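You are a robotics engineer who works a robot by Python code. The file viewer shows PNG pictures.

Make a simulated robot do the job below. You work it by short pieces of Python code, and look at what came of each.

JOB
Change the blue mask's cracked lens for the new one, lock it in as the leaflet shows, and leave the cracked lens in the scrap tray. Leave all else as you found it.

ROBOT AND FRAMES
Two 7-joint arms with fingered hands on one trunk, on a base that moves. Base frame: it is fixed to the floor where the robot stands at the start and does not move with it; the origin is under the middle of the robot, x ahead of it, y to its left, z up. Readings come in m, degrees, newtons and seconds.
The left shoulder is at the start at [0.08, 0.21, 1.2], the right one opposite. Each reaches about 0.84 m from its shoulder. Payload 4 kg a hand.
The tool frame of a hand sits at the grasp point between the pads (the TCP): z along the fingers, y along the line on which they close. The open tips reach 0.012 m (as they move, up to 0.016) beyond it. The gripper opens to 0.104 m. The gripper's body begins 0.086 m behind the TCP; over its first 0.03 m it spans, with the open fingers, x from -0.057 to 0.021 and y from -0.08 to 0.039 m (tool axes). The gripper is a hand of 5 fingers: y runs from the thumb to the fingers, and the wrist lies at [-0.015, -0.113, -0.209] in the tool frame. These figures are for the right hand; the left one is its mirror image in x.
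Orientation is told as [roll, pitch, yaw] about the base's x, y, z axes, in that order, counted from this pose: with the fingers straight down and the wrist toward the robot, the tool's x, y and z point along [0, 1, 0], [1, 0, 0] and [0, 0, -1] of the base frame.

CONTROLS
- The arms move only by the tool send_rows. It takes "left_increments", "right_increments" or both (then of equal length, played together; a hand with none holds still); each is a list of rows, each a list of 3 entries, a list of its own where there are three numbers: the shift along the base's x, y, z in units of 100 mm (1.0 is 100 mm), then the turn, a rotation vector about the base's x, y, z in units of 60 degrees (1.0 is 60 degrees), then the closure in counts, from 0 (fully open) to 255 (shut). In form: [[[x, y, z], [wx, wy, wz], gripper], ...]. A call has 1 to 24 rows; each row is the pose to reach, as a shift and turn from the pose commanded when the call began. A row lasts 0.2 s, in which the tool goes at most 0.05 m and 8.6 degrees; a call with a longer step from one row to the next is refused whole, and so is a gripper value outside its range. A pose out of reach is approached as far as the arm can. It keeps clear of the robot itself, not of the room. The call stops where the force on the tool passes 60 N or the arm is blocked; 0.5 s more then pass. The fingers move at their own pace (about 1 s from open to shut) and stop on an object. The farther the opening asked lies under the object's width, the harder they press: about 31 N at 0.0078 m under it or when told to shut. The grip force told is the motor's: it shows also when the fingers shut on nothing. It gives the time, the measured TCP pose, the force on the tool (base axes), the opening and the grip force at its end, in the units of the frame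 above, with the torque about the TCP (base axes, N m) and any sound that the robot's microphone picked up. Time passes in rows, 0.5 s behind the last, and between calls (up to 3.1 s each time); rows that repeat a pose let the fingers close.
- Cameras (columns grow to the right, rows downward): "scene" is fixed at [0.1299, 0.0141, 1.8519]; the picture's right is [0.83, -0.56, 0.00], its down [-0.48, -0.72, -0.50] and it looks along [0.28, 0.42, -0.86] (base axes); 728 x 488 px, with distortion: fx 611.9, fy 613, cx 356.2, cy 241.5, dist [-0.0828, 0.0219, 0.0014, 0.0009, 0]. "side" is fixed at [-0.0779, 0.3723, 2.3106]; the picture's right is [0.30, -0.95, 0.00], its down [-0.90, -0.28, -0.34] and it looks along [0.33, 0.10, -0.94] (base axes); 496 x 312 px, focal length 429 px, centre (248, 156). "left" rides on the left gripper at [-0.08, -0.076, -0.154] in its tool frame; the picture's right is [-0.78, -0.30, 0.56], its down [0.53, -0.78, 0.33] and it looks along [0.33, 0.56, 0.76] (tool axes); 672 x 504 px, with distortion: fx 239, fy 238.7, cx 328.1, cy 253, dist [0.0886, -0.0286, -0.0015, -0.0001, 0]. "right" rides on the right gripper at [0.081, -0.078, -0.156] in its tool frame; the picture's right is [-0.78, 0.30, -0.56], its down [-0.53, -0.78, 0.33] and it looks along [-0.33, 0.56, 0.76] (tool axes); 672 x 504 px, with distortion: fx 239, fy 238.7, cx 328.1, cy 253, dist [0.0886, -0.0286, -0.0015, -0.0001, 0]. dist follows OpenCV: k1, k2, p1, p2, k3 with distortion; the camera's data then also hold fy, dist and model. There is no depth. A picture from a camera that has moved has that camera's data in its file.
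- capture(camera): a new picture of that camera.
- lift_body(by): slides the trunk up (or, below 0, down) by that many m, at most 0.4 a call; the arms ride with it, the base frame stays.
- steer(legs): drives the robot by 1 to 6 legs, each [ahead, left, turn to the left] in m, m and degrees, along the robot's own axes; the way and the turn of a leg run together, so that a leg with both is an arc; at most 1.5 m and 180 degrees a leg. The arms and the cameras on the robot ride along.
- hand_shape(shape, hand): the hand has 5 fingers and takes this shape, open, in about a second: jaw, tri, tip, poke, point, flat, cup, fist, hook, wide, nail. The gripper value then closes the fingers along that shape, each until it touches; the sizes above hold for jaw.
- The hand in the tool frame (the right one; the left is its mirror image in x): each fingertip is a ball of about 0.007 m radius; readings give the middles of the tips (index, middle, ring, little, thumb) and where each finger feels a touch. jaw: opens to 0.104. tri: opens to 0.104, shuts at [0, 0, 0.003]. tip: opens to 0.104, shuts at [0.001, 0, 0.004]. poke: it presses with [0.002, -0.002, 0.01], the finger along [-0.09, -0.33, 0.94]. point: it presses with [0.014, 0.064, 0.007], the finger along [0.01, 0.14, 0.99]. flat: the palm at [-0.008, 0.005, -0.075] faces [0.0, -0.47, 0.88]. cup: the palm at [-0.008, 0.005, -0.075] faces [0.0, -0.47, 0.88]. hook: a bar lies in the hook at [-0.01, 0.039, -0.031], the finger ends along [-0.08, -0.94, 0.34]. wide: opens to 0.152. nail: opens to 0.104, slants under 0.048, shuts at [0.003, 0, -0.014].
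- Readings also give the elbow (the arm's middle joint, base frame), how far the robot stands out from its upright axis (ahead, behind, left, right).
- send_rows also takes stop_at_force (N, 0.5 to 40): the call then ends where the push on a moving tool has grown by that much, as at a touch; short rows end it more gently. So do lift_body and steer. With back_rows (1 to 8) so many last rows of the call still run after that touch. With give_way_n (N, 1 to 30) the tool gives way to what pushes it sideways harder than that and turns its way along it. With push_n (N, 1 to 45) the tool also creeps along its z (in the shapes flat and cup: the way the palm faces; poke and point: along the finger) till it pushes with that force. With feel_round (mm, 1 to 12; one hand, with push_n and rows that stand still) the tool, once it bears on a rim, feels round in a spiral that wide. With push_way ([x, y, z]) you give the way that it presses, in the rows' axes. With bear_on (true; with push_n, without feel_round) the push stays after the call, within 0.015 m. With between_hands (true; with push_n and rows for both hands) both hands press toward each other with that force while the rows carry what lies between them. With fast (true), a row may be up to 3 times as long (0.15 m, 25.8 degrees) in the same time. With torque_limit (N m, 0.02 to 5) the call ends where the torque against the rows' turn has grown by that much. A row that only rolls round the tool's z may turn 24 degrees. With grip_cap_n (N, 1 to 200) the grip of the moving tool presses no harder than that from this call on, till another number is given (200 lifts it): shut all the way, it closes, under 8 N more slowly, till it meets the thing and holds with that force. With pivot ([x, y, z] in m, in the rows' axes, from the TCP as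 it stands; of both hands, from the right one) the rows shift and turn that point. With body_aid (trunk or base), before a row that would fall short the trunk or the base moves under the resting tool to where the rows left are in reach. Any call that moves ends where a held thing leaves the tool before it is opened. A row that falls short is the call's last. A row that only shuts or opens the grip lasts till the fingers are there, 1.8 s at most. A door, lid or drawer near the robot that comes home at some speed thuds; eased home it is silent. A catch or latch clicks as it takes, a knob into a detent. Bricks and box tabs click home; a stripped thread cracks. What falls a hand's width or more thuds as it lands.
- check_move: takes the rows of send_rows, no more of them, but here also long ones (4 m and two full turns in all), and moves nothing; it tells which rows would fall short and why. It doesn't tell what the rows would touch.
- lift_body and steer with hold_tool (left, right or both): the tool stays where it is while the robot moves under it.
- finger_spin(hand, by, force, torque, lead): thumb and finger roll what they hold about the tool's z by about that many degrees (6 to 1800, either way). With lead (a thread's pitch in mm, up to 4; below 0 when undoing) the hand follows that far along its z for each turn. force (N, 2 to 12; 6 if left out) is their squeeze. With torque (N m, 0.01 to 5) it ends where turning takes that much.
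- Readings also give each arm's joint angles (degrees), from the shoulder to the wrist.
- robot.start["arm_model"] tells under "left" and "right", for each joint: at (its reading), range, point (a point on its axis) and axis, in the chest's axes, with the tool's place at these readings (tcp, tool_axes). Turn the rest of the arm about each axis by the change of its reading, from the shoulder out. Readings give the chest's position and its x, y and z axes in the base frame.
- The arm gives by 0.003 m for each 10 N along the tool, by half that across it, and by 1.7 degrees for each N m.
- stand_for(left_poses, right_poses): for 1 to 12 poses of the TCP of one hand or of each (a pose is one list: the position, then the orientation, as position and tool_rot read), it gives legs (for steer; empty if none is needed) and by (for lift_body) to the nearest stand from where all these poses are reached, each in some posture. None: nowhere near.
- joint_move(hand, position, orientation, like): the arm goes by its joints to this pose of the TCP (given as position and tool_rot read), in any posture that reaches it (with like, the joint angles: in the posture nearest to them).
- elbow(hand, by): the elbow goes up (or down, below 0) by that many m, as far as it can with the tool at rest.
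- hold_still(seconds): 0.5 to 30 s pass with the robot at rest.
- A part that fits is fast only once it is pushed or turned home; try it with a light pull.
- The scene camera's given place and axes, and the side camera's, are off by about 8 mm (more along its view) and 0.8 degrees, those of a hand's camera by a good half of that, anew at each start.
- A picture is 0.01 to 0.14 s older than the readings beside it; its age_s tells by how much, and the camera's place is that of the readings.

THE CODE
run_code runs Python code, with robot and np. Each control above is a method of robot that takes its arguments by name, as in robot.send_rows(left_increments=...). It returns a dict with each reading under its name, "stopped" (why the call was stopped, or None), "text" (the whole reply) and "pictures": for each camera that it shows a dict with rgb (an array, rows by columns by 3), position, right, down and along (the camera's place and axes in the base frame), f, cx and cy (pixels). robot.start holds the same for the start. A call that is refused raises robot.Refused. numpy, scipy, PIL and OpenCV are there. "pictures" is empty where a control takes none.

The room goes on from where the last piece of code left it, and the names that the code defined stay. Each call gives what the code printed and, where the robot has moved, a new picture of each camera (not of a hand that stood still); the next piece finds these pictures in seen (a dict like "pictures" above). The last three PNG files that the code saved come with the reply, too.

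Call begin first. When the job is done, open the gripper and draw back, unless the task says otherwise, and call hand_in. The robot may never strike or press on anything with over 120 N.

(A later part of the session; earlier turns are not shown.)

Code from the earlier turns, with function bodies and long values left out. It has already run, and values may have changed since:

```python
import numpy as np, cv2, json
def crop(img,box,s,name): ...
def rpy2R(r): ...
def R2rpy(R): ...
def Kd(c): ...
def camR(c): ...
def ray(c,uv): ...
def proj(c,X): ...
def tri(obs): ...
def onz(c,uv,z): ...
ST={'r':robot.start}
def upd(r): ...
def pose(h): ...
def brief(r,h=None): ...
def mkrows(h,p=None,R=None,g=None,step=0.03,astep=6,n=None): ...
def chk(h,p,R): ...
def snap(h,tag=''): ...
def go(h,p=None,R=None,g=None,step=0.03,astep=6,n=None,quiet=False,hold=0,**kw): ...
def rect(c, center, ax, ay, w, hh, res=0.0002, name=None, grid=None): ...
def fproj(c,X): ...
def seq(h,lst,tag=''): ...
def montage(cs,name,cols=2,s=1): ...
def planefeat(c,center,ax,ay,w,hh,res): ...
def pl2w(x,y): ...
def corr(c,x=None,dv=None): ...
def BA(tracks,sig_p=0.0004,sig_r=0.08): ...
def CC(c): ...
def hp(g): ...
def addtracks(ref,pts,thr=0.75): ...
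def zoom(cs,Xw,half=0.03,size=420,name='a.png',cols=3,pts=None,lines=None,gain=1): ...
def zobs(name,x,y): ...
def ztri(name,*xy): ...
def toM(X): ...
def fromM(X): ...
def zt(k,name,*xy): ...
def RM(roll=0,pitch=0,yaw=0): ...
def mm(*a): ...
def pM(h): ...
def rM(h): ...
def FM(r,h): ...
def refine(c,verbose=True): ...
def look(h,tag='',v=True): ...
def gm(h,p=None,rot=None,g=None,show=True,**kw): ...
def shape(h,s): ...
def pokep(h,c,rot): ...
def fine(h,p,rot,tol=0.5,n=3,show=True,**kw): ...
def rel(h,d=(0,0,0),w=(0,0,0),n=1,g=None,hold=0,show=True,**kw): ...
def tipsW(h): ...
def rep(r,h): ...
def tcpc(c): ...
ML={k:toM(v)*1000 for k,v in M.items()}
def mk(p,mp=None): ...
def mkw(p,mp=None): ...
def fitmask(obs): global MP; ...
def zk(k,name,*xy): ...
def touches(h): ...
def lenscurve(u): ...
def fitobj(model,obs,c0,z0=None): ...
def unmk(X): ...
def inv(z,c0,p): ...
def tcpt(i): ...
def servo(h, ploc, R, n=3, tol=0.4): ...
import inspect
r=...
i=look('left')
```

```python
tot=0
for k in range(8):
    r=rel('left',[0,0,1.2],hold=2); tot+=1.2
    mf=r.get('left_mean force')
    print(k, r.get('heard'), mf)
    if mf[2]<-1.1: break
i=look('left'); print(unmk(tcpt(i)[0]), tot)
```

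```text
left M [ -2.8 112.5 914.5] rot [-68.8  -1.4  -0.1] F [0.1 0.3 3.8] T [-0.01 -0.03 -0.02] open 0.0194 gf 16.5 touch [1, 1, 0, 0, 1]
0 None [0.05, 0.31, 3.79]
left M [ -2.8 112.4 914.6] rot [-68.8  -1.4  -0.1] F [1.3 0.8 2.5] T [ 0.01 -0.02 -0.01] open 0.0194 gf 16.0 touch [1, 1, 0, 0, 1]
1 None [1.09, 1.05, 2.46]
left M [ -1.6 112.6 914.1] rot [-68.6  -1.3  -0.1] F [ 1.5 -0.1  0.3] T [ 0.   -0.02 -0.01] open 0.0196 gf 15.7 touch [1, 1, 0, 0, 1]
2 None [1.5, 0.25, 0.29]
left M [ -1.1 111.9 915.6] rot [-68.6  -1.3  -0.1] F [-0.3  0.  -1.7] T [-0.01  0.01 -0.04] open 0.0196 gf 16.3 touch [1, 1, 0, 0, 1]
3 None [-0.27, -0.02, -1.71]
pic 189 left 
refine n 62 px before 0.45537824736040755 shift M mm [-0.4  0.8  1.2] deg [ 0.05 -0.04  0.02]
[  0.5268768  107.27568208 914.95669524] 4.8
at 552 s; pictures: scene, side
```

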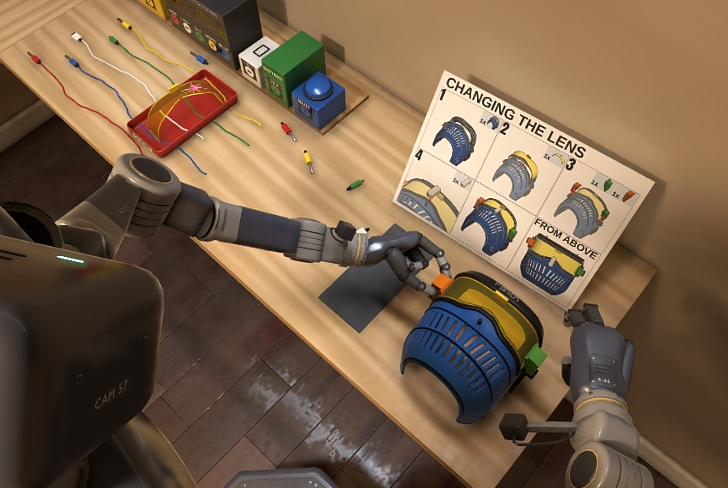

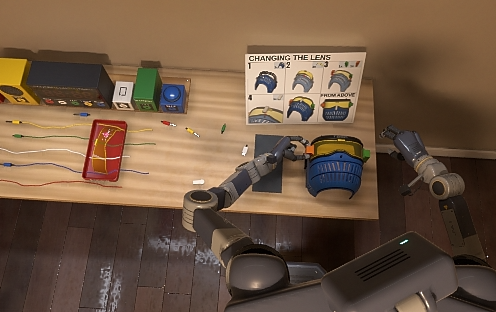

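```python
r=rel('left',[0,0,-1.6],hold=2)
r=rel('left',[0,0,0],g=160,hold=3)
print(r.get('heard'))
r=rel('left',[0,35,12],n=6)
r=rel('left',[0,30,40],n=4)
i=look('left')
```

```text
left M [ -0.8 112.3 915.1] rot [-68.6  -1.2  -0.1] F [-0.2 -0.  -1.1] T [-0.02 -0.   -0.05] open 0.0196 gf 16.0 touch [1, 1, 0, 0, 1]
left M [ -1.9 112.6 913.5] rot [-68.6  -1.3  -0.1] F [0.1 0.2 0. ] T [-0.05  0.   -0.02] open 0.0393 gf 0.0 touch None
None
left M [ -2.9 146.  927.2] rot [-68.6  -1.3  -0. ] F [ 0.4 -0.6 -0.2] T [ 0.02 -0.03 -0.03] open 0.0393 gf 0.0 touch None
left M [ -0.1 178.4 966.8] rot [-68.6  -1.3  -0. ] F [-1.3 -0.6 -0.6] T [0.   0.04 0.  ] open 0.0393 gf 0.1 touch None
pic 190 left 
refine n 67 px before 0.49531929862274343 shift M mm [-0.  -0.6  0.4] deg [ 0.06 -0.03  0.07]
at 557 s; pictures: scene, left, side
```

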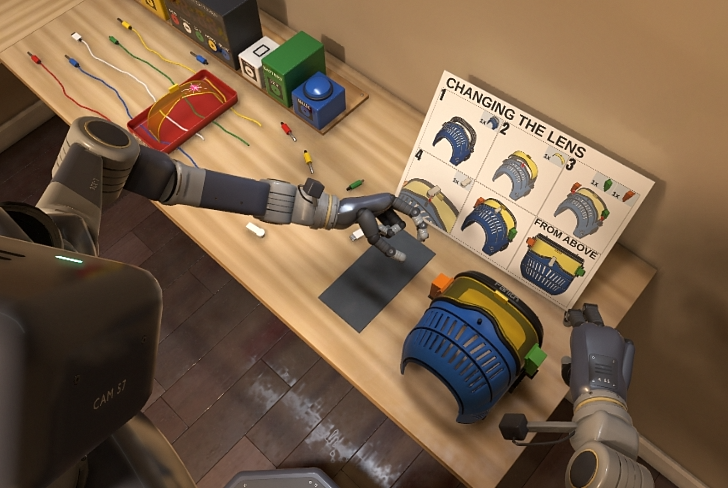

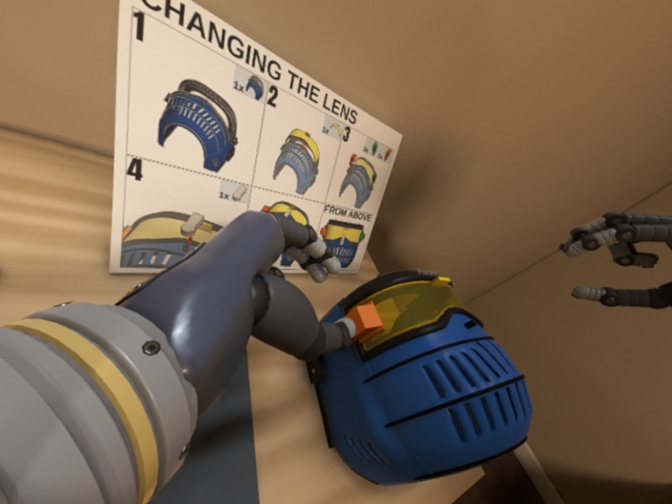

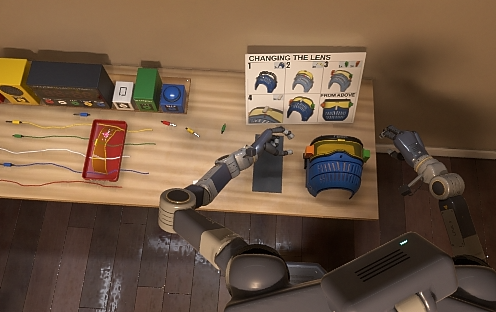

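```python
r=gm('left',[-30,300,1010],[-35,0,0])
print(r['left_joint angles'])
r=gm('left',[-90,440,950],[0,0,0])
print(r['left_joint angles'], r['left_elbow'])
i=look('left')
```

```text
left M [ -30.8  299.6 1009.8] rot [-34.8  -0.2  -0.2] F [ 0.7 -0.3 -0.2] T [ 0.03 -0.03 -0.02] open 0.0393 gf 0.1 touch None
[57.5, 91.1, -135.7, 85.3, 27.0, 10.6, 109.3]
left M [-89.3 439.1 950.8] rot [-0.3  0.  -0.2] F [0.2 0.8 0.4] T [ 0.01 -0.04 -0.03] open 0.0393 gf 0.1 touch None
[65.4, 92.1, -141.6, 92.3, 14.9, -15.0, 95.8] [0.0284, 0.6652, 1.395]
pic 191 left 
refine n 15 px before 0.17498383261926734 shift M mm [-0.6  0.4  0.5] deg [-0.02  0.01 -0.01]
at 561 s; pictures: scene, left, side
```

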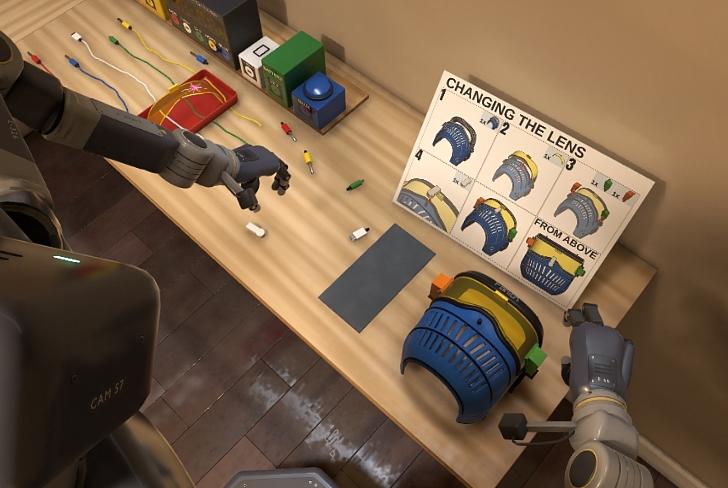

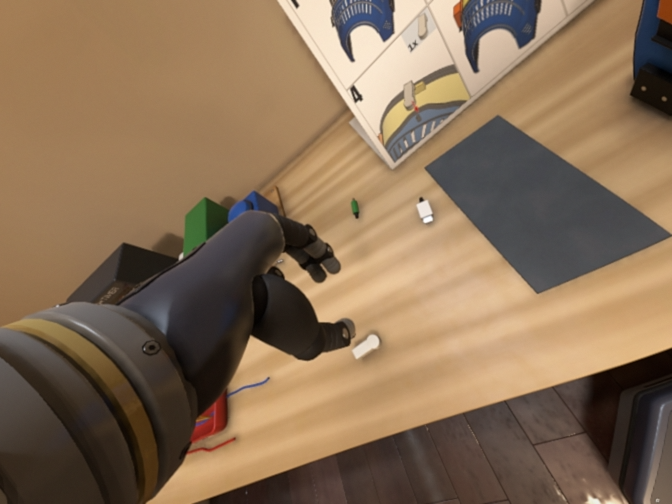

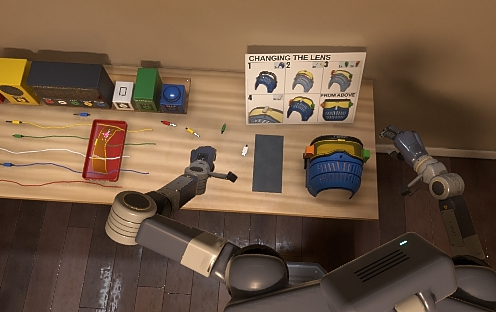

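```python
r=robot.elbow(hand='left',by=-0.15); upd(r)
print(r['left_joint angles'], r['left_elbow'], r.get('stopped'))
r=gm('left',[-70,500,860],[0,0,0])
print(r['left_joint angles'], r['left_elbow'])
i1=look('left')
r=gm('left',[-60,560,840],[0,0,0])
i2=look('left')
zoom([191,i1,i2],mm(-100,497,788),0.04,size=560)
```

```text
[84.9, 66.8, -113.4, 92.4, 47.3, -34.7, 27.5] [-0.077, 0.6393, 1.2565] None
left M [-72.1 499.7 857.7] rot [ 0.   0.2 -0. ] F [0.  0.1 0.3] T [-0.02 -0.    0.01] open 0.0393 gf 0.1 touch None
[75.7, 63.5, -120.7, 65.7, 69.1, -16.3, 6.5] [-0.0294, 0.6402, 1.2428]
pic 192 left 
refine: few 2
left M [-57.3 559.4 840.7] rot [ 0.3  0.  -0. ] F [0.  0.  0.1] T [ 0.   -0.03  0.01] open 0.0393 gf 0.0 touch None
pic 193 left 
refine: few 0
at 565 s; pictures: scene, left, side, a.png
```

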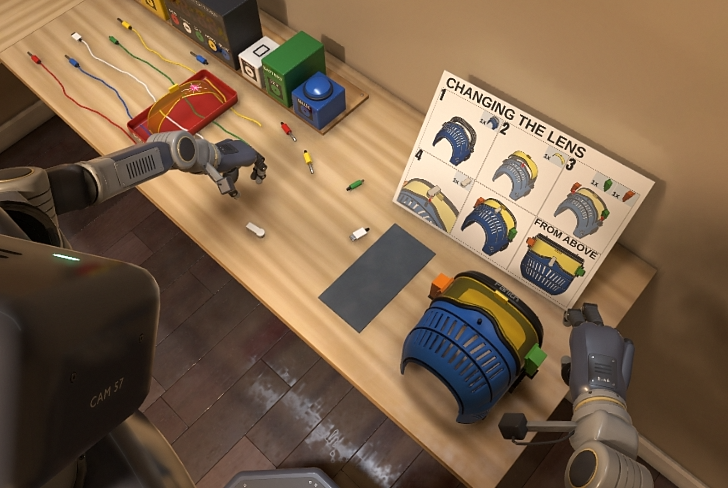

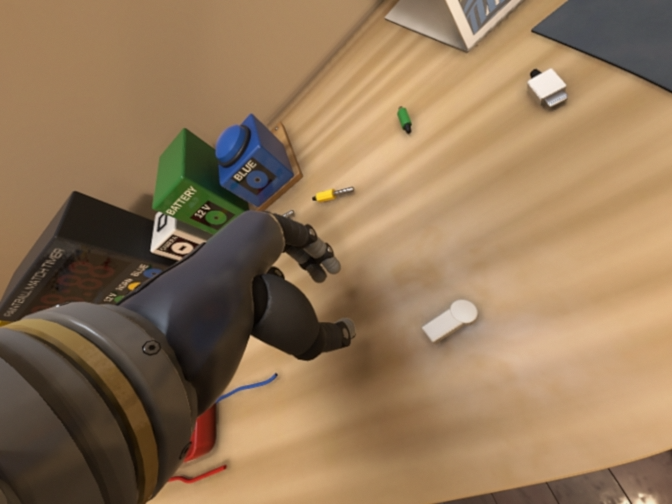

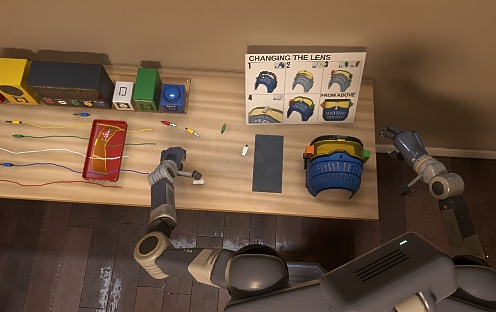

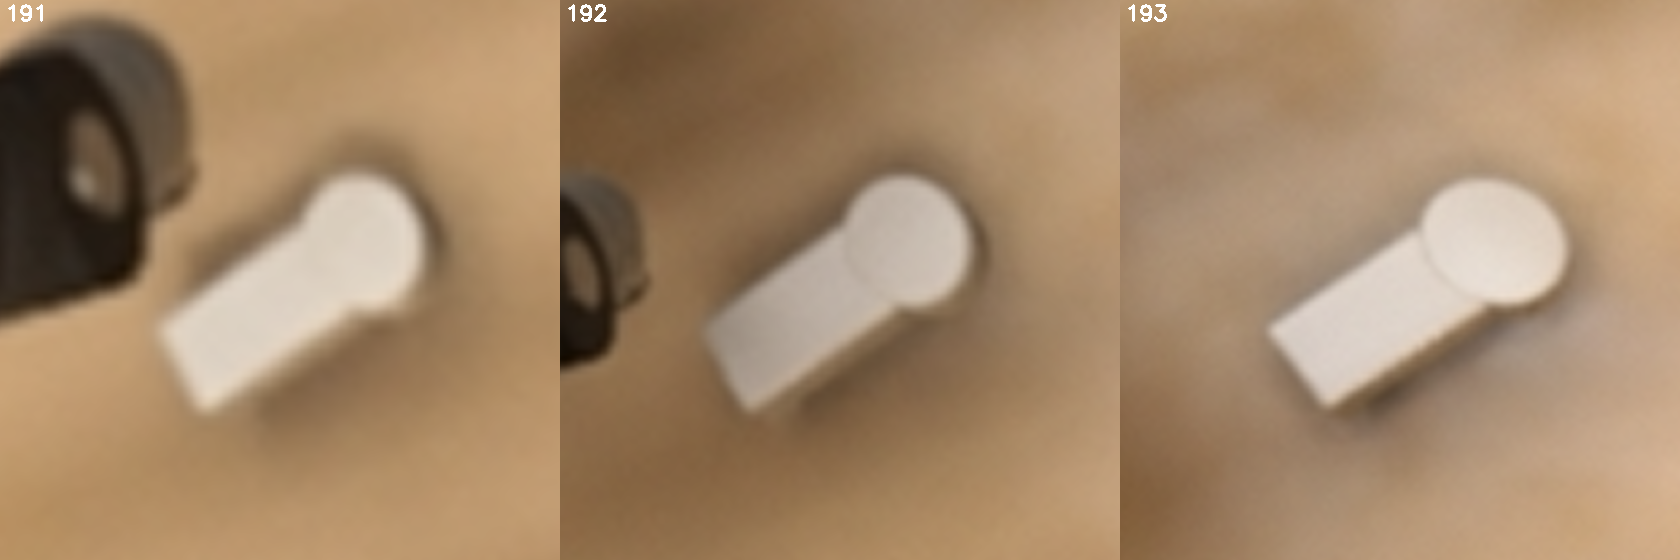

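```python
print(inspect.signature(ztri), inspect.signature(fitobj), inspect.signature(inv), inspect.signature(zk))
a=ztri('a.png',(158,331),(705,335),(1268,331)); print(a)
b=ztri('a.png',(204,413),(749,412),(1326,408)); print(b)
c=ztri('a.png',(362,241),(908,240),(1494,241)); print(c)
print({k:np.round(ML[k],1) for k in ['cL','cR','hub','peg']})
```

```text
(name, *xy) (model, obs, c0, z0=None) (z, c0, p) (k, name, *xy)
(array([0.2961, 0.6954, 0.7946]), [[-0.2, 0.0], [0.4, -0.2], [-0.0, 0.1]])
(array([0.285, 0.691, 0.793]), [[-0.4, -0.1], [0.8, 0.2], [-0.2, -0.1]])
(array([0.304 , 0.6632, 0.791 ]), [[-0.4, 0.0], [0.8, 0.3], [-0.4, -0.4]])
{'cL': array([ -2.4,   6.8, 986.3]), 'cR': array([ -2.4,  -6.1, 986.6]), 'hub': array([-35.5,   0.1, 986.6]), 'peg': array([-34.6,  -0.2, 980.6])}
at 565 s; pictures: none, as the robot has not moved
```

```python
for x in (a,b,c): print(np.round(toM(x[0])*1000,1))
r=gm('left',[-20,540,860],[0,25,0])
i3=look('left')
r=gm('left',[-110,520,840],[0,-25,0])
i4=look('left')
zoom([i2,i3,i4],mm(-100,497,788),0.04,size=560)
```

```text
[-99.5 516.5 794.6]
[-111.3  514.9  793. ]
[-99.6 483.3 791. ]
left M [-21.8 541.9 860.4] rot [-0.  24.8  0.3] F [-0.2 -0.1  0.8] T [-0.02 -0.    0.  ] open 0.0393 gf 0.1 touch None
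pic 194 left 
refine: few 0
left M [-110.3  519.7  840.5] rot [  0.2 -24.8  -0. ] F [0.2 0.6 0.1] T [-0.03  0.03  0.  ] open 0.0393 gf 0.0 touch None
pic 195 left 
refine: few 5
at 569 s; pictures: scene, left, side, a.png
```

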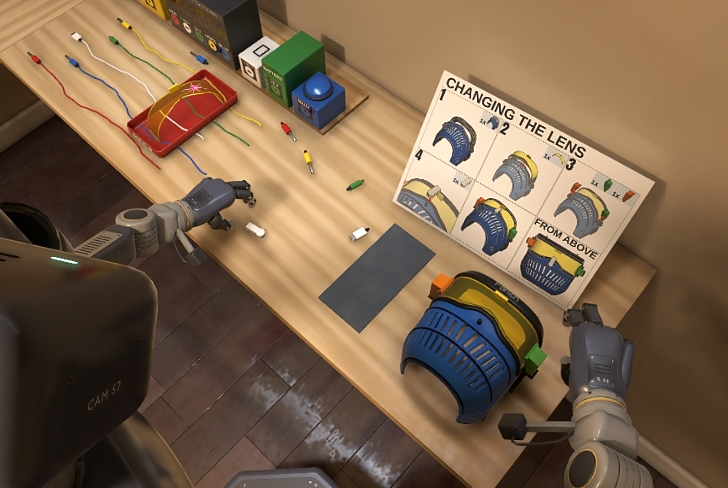

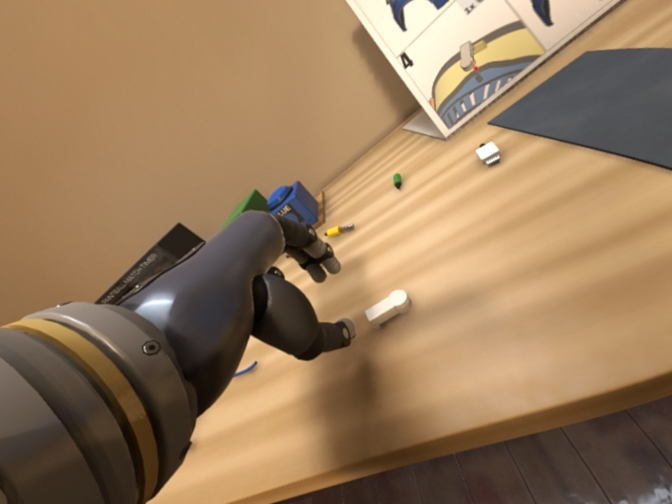

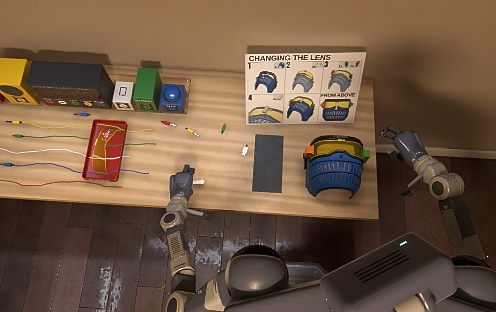

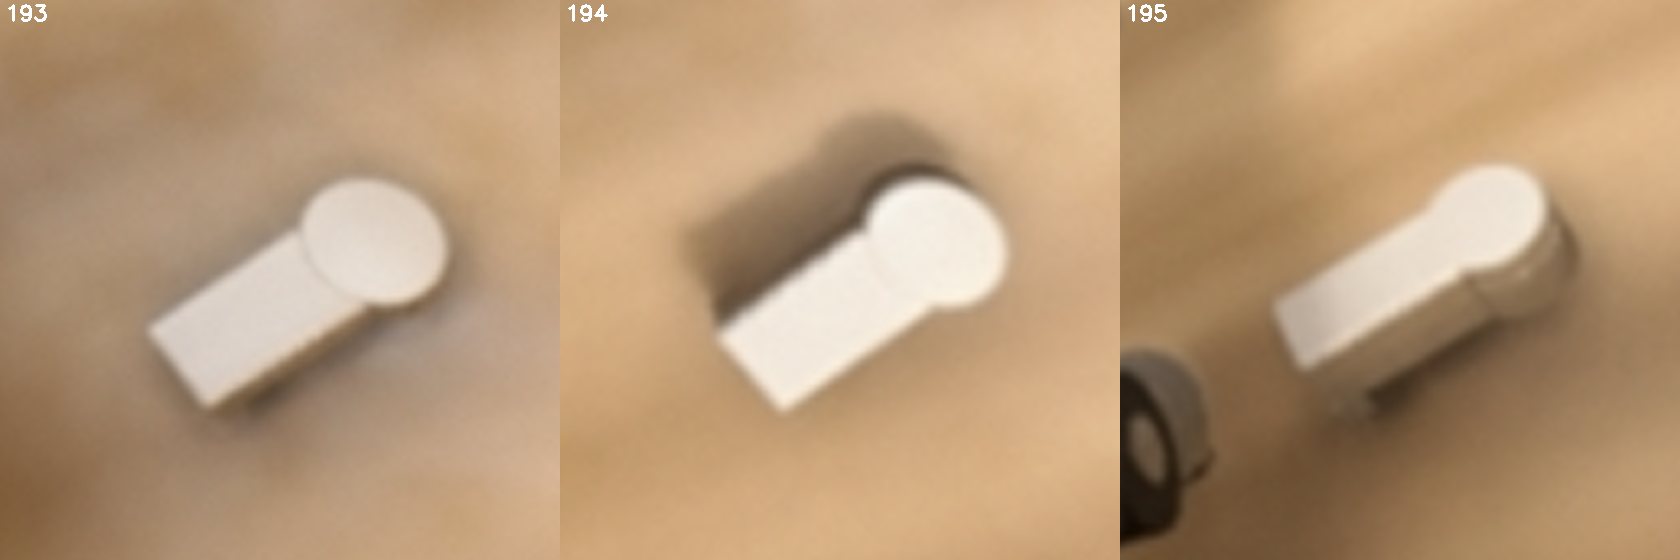

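```python
a=ztri('a.png',(148,331),(717,338),(1272,309)); print(np.round(toM(a[0])*1000,1),a[1])
b=ztri('a.png',(206,408),(783,412),(1304,372)); print(np.round(toM(b[0])*1000,1),b[1])
c=ztri('a.png',(374,241),(936,244),(1490,217)); print(np.round(toM(c[0])*1000,1),c[1])
d=ztri('a.png',(300,229),(864,229),(1433,207)); print(np.round(toM(d[0])*1000,1),d[1])
e=ztri('a.png',(367,301),(933,305),(1462,268)); print(np.round(toM(e[0])*1000,1),e[1])
```

```text
[-98.8 515.9 794.4] [[0.2, -1.0], [0.1, 0.3], [-0.3, 0.5]]
[-111.2  513.6  794. ] [[0.9, -0.9], [-0.1, 0.1], [-0.7, 0.6]]
[-99.5 482.3 790.9] [[0.8, -1.1], [0.2, 0.0], [-0.8, 0.9]]
[-93.9 489.4 791.8] [[0.7, -1.6], [0.2, 0.3], [-0.9, 1.1]]
[-106.4  487.6  792.2] [[0.6, -1.0], [-0.1, 0.3], [-0.4, 0.6]]
at 569 s; pictures: none, as the robot has not moved
```

```python
hub=np.array([-99.5,482.3,790.9]); tipm=np.array([-105.0,514.8,794.2])
dv=(tipm-hub)/np.linalg.norm(tipm-hub)
pg=hub+19.3*dv; print(pg)
rotg=[5.8,0,9.6]
r=gm('left',pg+[0,0,45],rotg,g=175)
print(r['left_joint angles'])
r=gm('left',pg+[0,0,14],rotg)
fine('left',pg+[0,0,14],rotg,0.6)
i=look('left')
r=rel('left',[0,0,-15],n=8,hold=2,stop_at_force=2)
print(r.get('stopped'))
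j=look('left')
zoom([i,j],mm(*pg),0.04,size=700,cols=2)
print(np.round(tipsW('left'),4) if True else '')
```

```text
[-102.7043467   501.23477596  792.82260802]
left M [-104.5  502.8  837.1] rot [ 4.6 -3.1  8.3] F [-0.3 -0.1 -1.6] T [-0.02 -0.04 -0.02] open 0.0306 gf 0.0 touch None
   {'left hand out of reach, approached as far as the arm can': 'row 5 (row 5: joint 3, 5 at its end (1 is at the shoulder); short by 0.003 m and 3.0 degrees)'}
[67.2, 72.8, -146.7, 72.7, 162.9, 20.1, -59.6]
left M [-104.8  503.8  820.3] rot [ 4.7 -2.5  8.8] F [ 0.1 -0.7  0. ] T [ 0.04 -0.01 -0.04] open 0.0306 gf 0.1 touch None
   {'left hand out of reach, approached as far as the arm can': 'row 2 (row 2: joint 3, 5 at its end (1 is at the shoulder); short by 0.014 m and 3.0 degrees)'}
left M [-104.   504.   806.6] rot [ 4.8 -1.4  8.8] F [-0.6 -0.3  0.5] T [ 0.03 -0.01  0.01] open 0.0306 gf 0.0 touch None
pic 196 left 
refine: few 0
left M [-102.9  504.2  793. ] rot [ 4.8 -1.4  8.8] F [-0.4  0.1  0.4] T [ 0.01  0.02 -0.02] open 0.0307 gf 0.2 touch None
  STOPPED stopped in row 9 (left hand): the force on the tool changed by as much as was asked; the commanded pose now li
stopped in row 9 (left hand): the force on the tool changed by as much as was asked; the commanded pose now lies on the row's line, as far along as the tool got
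pic 197 left 
refine: few 0
[[0.3212 0.6851 0.7891]
 [0.3137 0.6988 0.7904]
 [0.2804 0.6982 0.8495]
 [0.2749 0.7072 0.8579]
 [0.273  0.6736 0.7894]]
at 575 s; pictures: scene, left, side, a.png
```

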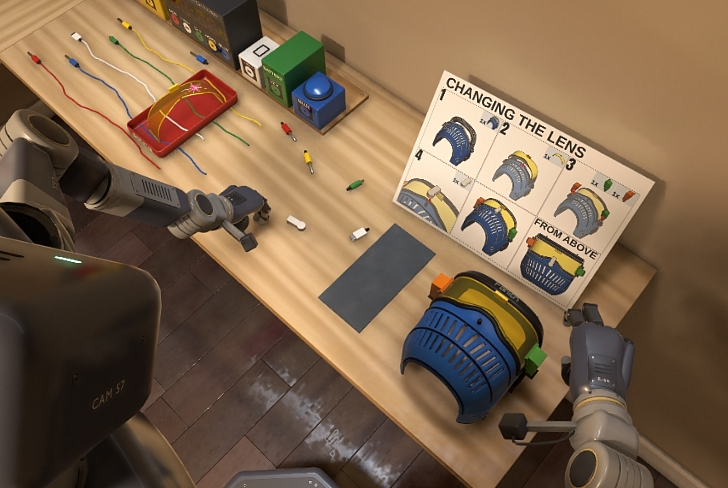

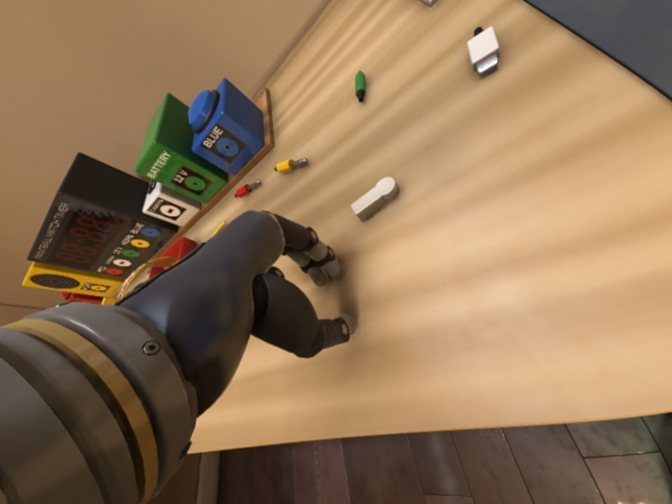

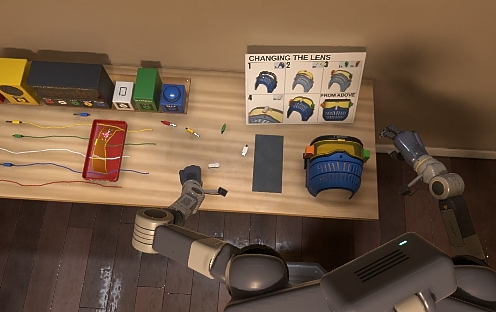

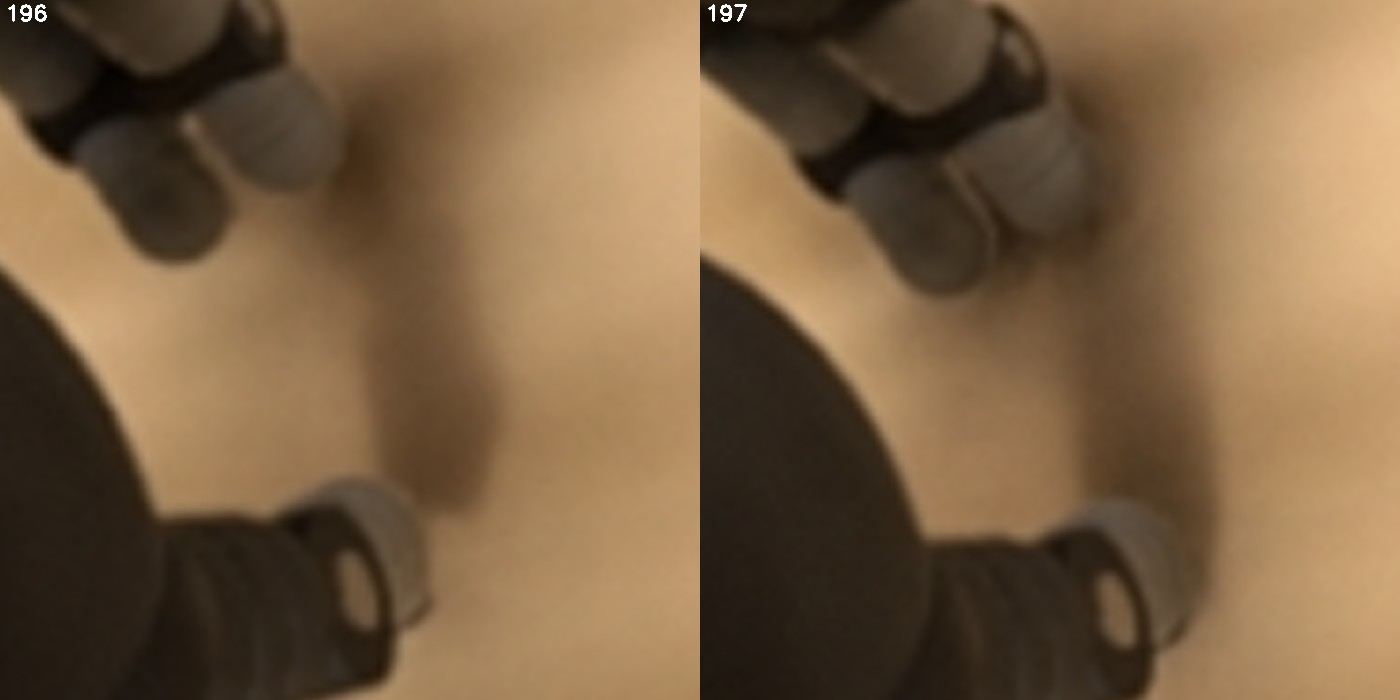

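```python
print(ST['r']['left_joint angles'])
c=robot.check_move(left_increments=[[[0,0,0.2*k],[0,0,0],175] for k in range(1,10)])
print(c['text'])
r=rel('left',[0,0,20],n=4)
print(r['left_joint angles'])
r=rel('left',[0,0,30],n=6)
print(r['left_joint angles'])
i=look('left')
```

```text
[64.5, 65.5, -146.0, 62.3, 160.9, 16.9, -58.5]
left hand would fall short: row 3, 4, 5, 6, 7, 8, 9 (row 3: joint 3, 5 at its end (1 is at the shoulder); short by 0.021 m and 1.0 degrees; another posture of the arm reaches the last pose; with body_aid the robot looks for a place from which the rows are in reach)
left fingertips at the last pose, as now bent (base frame): [[0.32, 0.684, 0.969], [0.313, 0.699, 0.971], [0.279, 0.698, 1.03], [0.274, 0.707, 1.038], [0.273, 0.673, 0.97]]
left M [-103.9  504.6  812.3] rot [ 4.9 -1.4  8.8] F [-0.4  0.8  0.8] T [0.02 0.04 0.01] open 0.0307 gf 0.1 touch None
[64.5, 69.6, -147.5, 66.8, 163.4, 18.1, -58.3]
left M [-104.8  505.5  836.4] rot [ 4.2 -2.4  8.4] F [-0.2 -0.   0.6] T [0.   0.01 0.02] open 0.0307 gf 0.0 touch None
   {'left hand out of reach, approached as far as the arm can': 'row 6 (row 6: joint 3, 5 at its end (1 is at the shoulder); short by 0.007 m and 1.0 degrees)'}
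[66.4, 73.4, -147.4, 71.8, 163.1, 18.7, -58.0]
pic 198 left 
refine: few 0
at 578 s; pictures: scene, left, side
```

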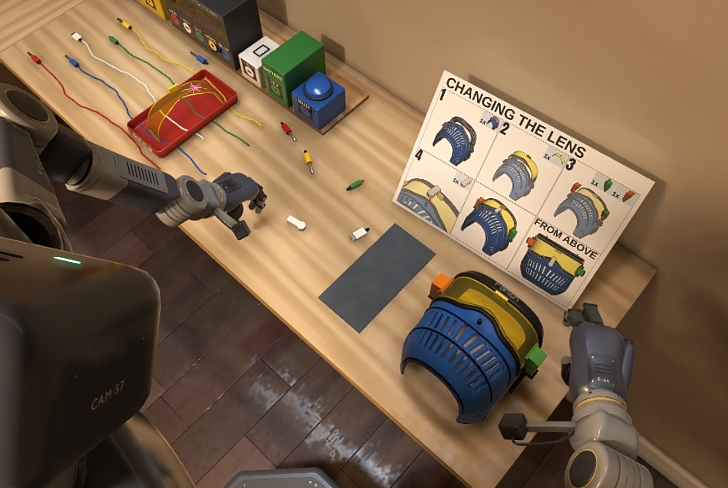

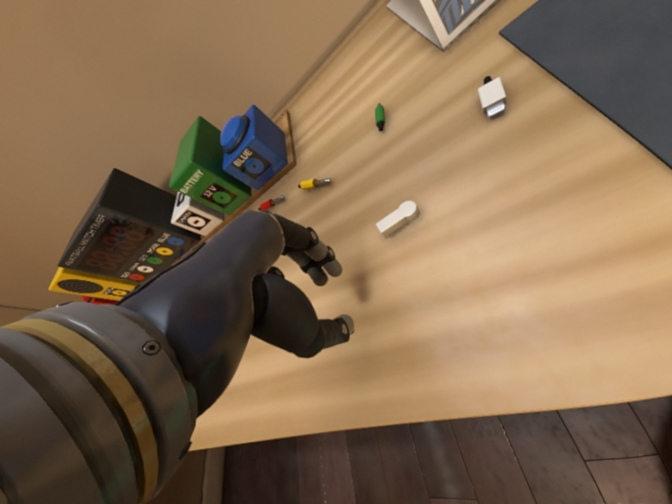

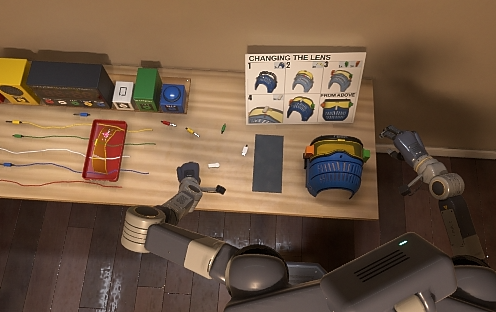

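```python
r=robot.lift_body(by=0.09); upd(r); rep(r,'left')
tgt=mm(-40,440,1000)
like=[70,60,-105,90,40,-35,35]
try:
    r=robot.joint_move(hand='left',position=[float(x) for x in tgt],orientation=[0,0,14.04],like=like); upd(r); rep(r,'left')
    print(r['left_joint angles'], r['left_elbow'], r['trunk travel left (down, up)'])
except robot.Refused as e: print('refused',e)
i=look('left')
```

```text
left M [-104.5  505.   925.6] rot [ 4.2 -2.3  8.4] F [-0.4 -0.2  0.5] T [ 0.01 -0.    0.  ] open 0.0307 gf 0.1 touch None
left M [ -38.6  439.5 1000.4] rot [0.1 0.1 0.1] F [ 0.  -0.6  0.2] T [-0.03 -0.01  0.01] open 0.0307 gf 0.0 touch None
[73.7, 61.6, -109.9, 77.2, 48.3, -31.4, 24.6] [-0.0207, 0.637, 1.32] [-0.833, 0.007]
pic 199 left 
refine n 22 px before 0.9370239126999803 shift M mm [-1.2 -1.   1. ] deg [-0.03 -0.03  0.03]
at 583 s; pictures: scene, right, left, side
```

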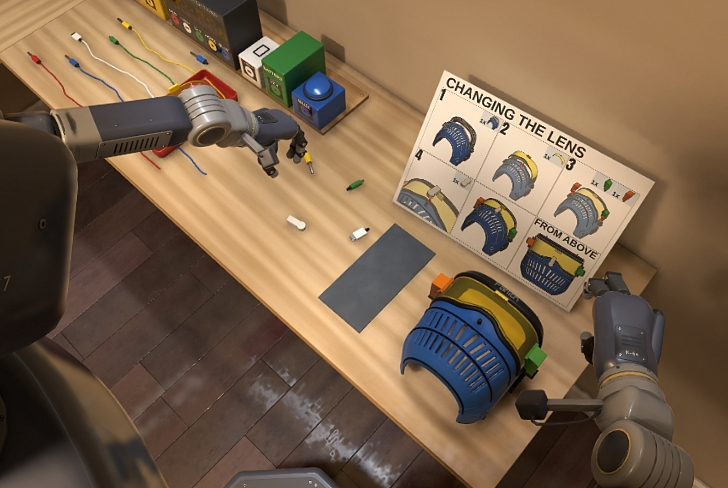

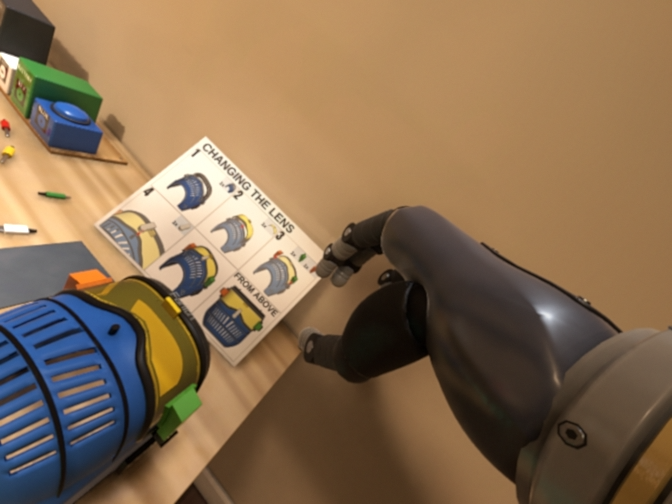

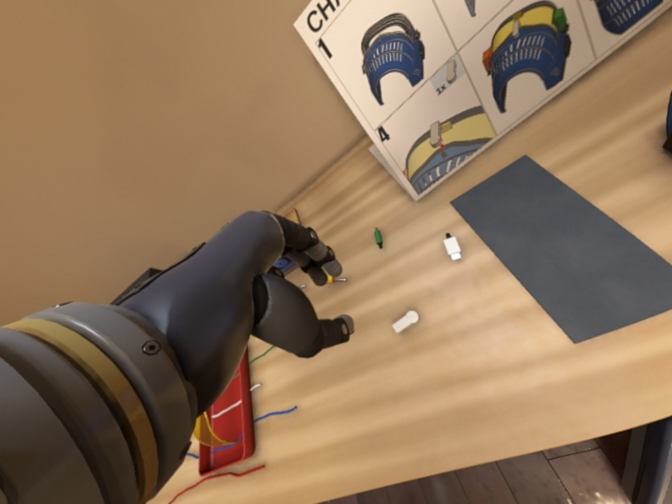

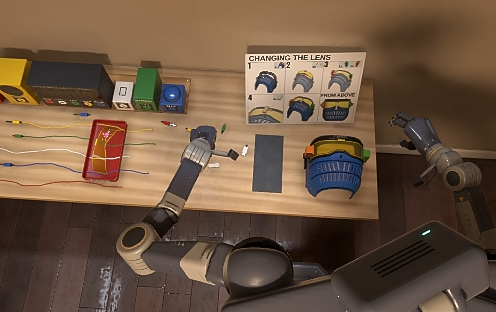

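```python
r=rel('right',[0,-70,70],n=4); print(r['right_joint angles'])
r=robot.lift_body(by=-0.09); upd(r); rep(r,'left'); rep(r,'right')
i1=look('left')
r=robot.lift_body(by=-0.06); upd(r); rep(r,'left'); rep(r,'right')
print(r['left_joint angles'])
i2=look('left')
zoom([198,i1,i2],mm(-37,440,788),0.04,size=560)
```

```text
right M [ -21.5 -188.2 1228.8] rot [  0.  -30.4  30.1] F [ 0.6 -0.1  0.7] T [ 0.03  0.01 -0.02] open 0.0391 gf 0.1 touch None
[84.7, 49.8, -81.8, 103.6, -101.9, 41.8, 151.9]
left M [-40.  440.6 910.9] rot [ 0.1  0.  -0. ] F [-0.5 -0.5  0.1] T [ 0.02 -0.01 -0.02] open 0.0307 gf 0.0 touch None
right M [ -21.9 -185.8 1139.5] rot [ -0.1 -30.4  30.1] F [ 0.2 -0.9 -0.1] T [0.01 0.01 0.02] open 0.0391 gf 0.0 touch None
pic 200 left 
refine: few 7
left M [-40.1 439.3 850.4] rot [ 0.1  0.  -0. ] F [ 0.2 -0.4 -1. ] T [ 0.01 -0.    0.01] open 0.0307 gf 0.1 touch None
right M [ -20.5 -186.3 1079.8] rot [ -0.1 -30.4  30.1] F [0.6 0.4 1.1] T [-0.   -0.02  0.01] open 0.0391 gf 0.0 touch None
[73.8, 61.3, -109.6, 77.2, 48.2, -31.6, 24.2]
pic 201 left 
refine: few 3
at 587 s; pictures: scene, right, left, side, a.png
```

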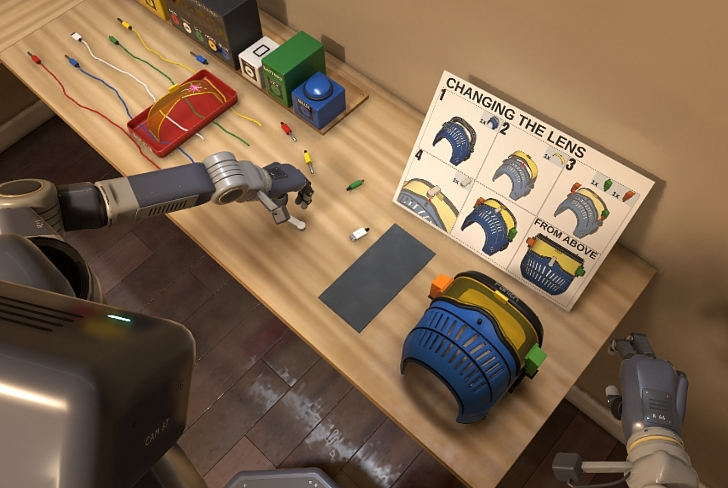

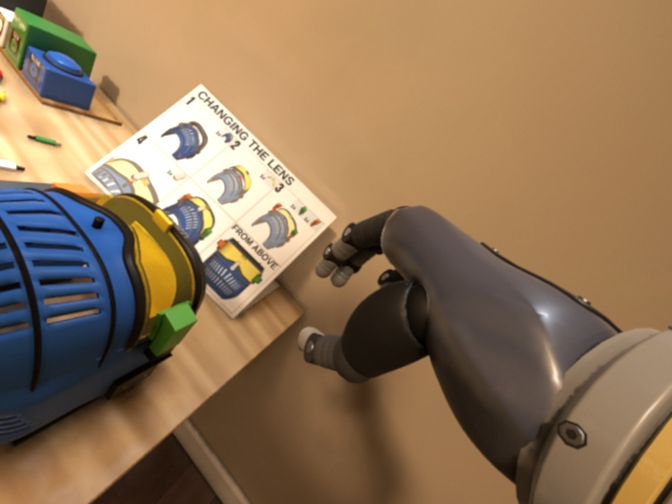

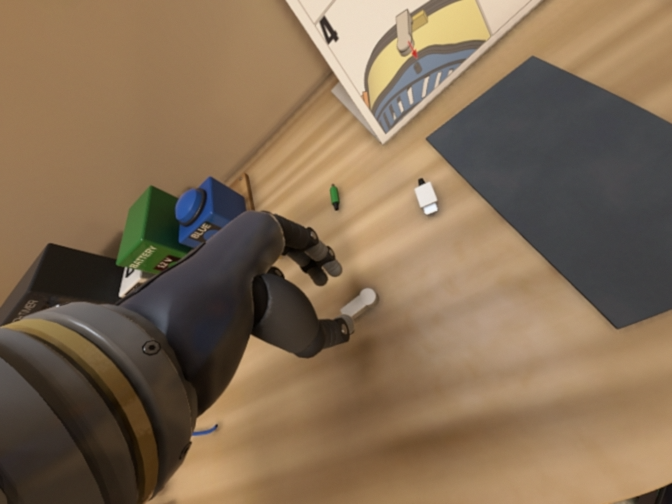

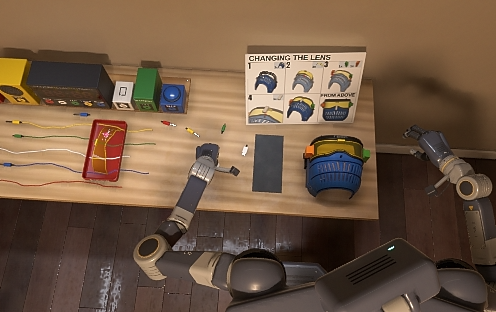

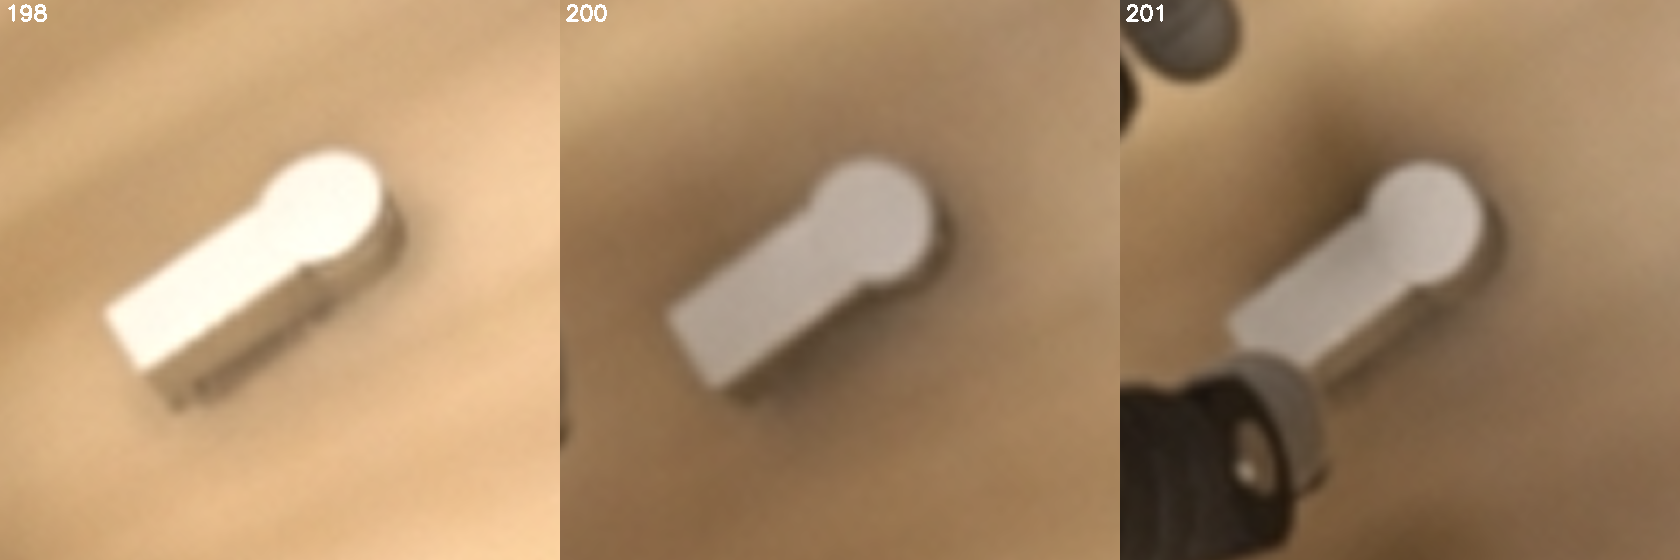

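```python
a=ztri('a.png',(104,314),(666,317),(1225,322)); print(np.round(toM(a[0])*1000,1),a[1])
b=ztri('a.png',(143,373),(713,390)); print(np.round(toM(b[0])*1000,1),b[1])
c=ztri('a.png',(321,206),(872,221),(1425,223)); print(np.round(toM(c[0])*1000,1),c[1])
d=ztri('a.png',(260,205),(809,205),(1366,211)); print(np.round(toM(d[0])*1000,1),d[1])
e=ztri('a.png',(303,262),(868,283),(1417,286)); print(np.round(toM(e[0])*1000,1),e[1])
```

```text
[-32.9 463.6 798.5] [[-0.3, 0.1], [0.2, 0.1], [0.0, -0.1]]
[-44.5 461.5 796.9] [[-0.5, 0.1], [0.4, -0.1]]
[-33.6 430.4 795.7] [[-0.2, 0.1], [0.3, 0.0], [-0.2, -0.1]]
[-27.1 438.1 794.6] [[-0.3, 0.1], [0.3, 0.1], [-0.0, -0.2]]
[-41.  435.  796.4] [[0.2, 0.1], [0.1, 0.2], [-0.2, -0.2]]
at 587 s; pictures: none, as the robot has not moved
```

```python
hub=np.array([-33.0,430.8,793.0]); tipm=np.array([-38.4,463.0,796.3])
dv=(tipm-hub)/np.linalg.norm(tipm-hub)
pg=hub+19.3*dv; print(pg)
rotg=[5.8,0,9.4]
r=gm('left',pg+[0,0,50],rotg,g=175,step=0.01,astep=3)
print(r['left_joint angles'])
r=gm('left',pg+[0,0,20],rotg,step=0.008,hold=2)
print(r['left_joint angles'])
i=look('left')
zoom([198,200,i],mm(*pg),0.035,size=620,pts=[mm(*hub),mm(*tipm)])
```

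```text
[-36.1758896  449.73771204 794.94082142]
left M [-36.3 450.5 845.2] rot [5.5 0.2 9.5] F [-0.3 -0.4  0.6] T [ 0.03 -0.01  0.02] open 0.0307 gf 0.0 touch None
[72.3, 55.2, -104.4, 77.7, 28.7, -42.0, 39.0]
left M [-35.4 450.  814. ] rot [ 5.8 -0.1  9.4] F [ 0.1 -0.7  0.3] T [ 0.04 -0.    0.01] open 0.0307 gf 0.0 touch None
[71.2, 51.4, -104.7, 72.9, 24.8, -38.3, 39.5]
pic 202 left 
refine: few 2
at 589 s; pictures: scene, left, side, a.png
```

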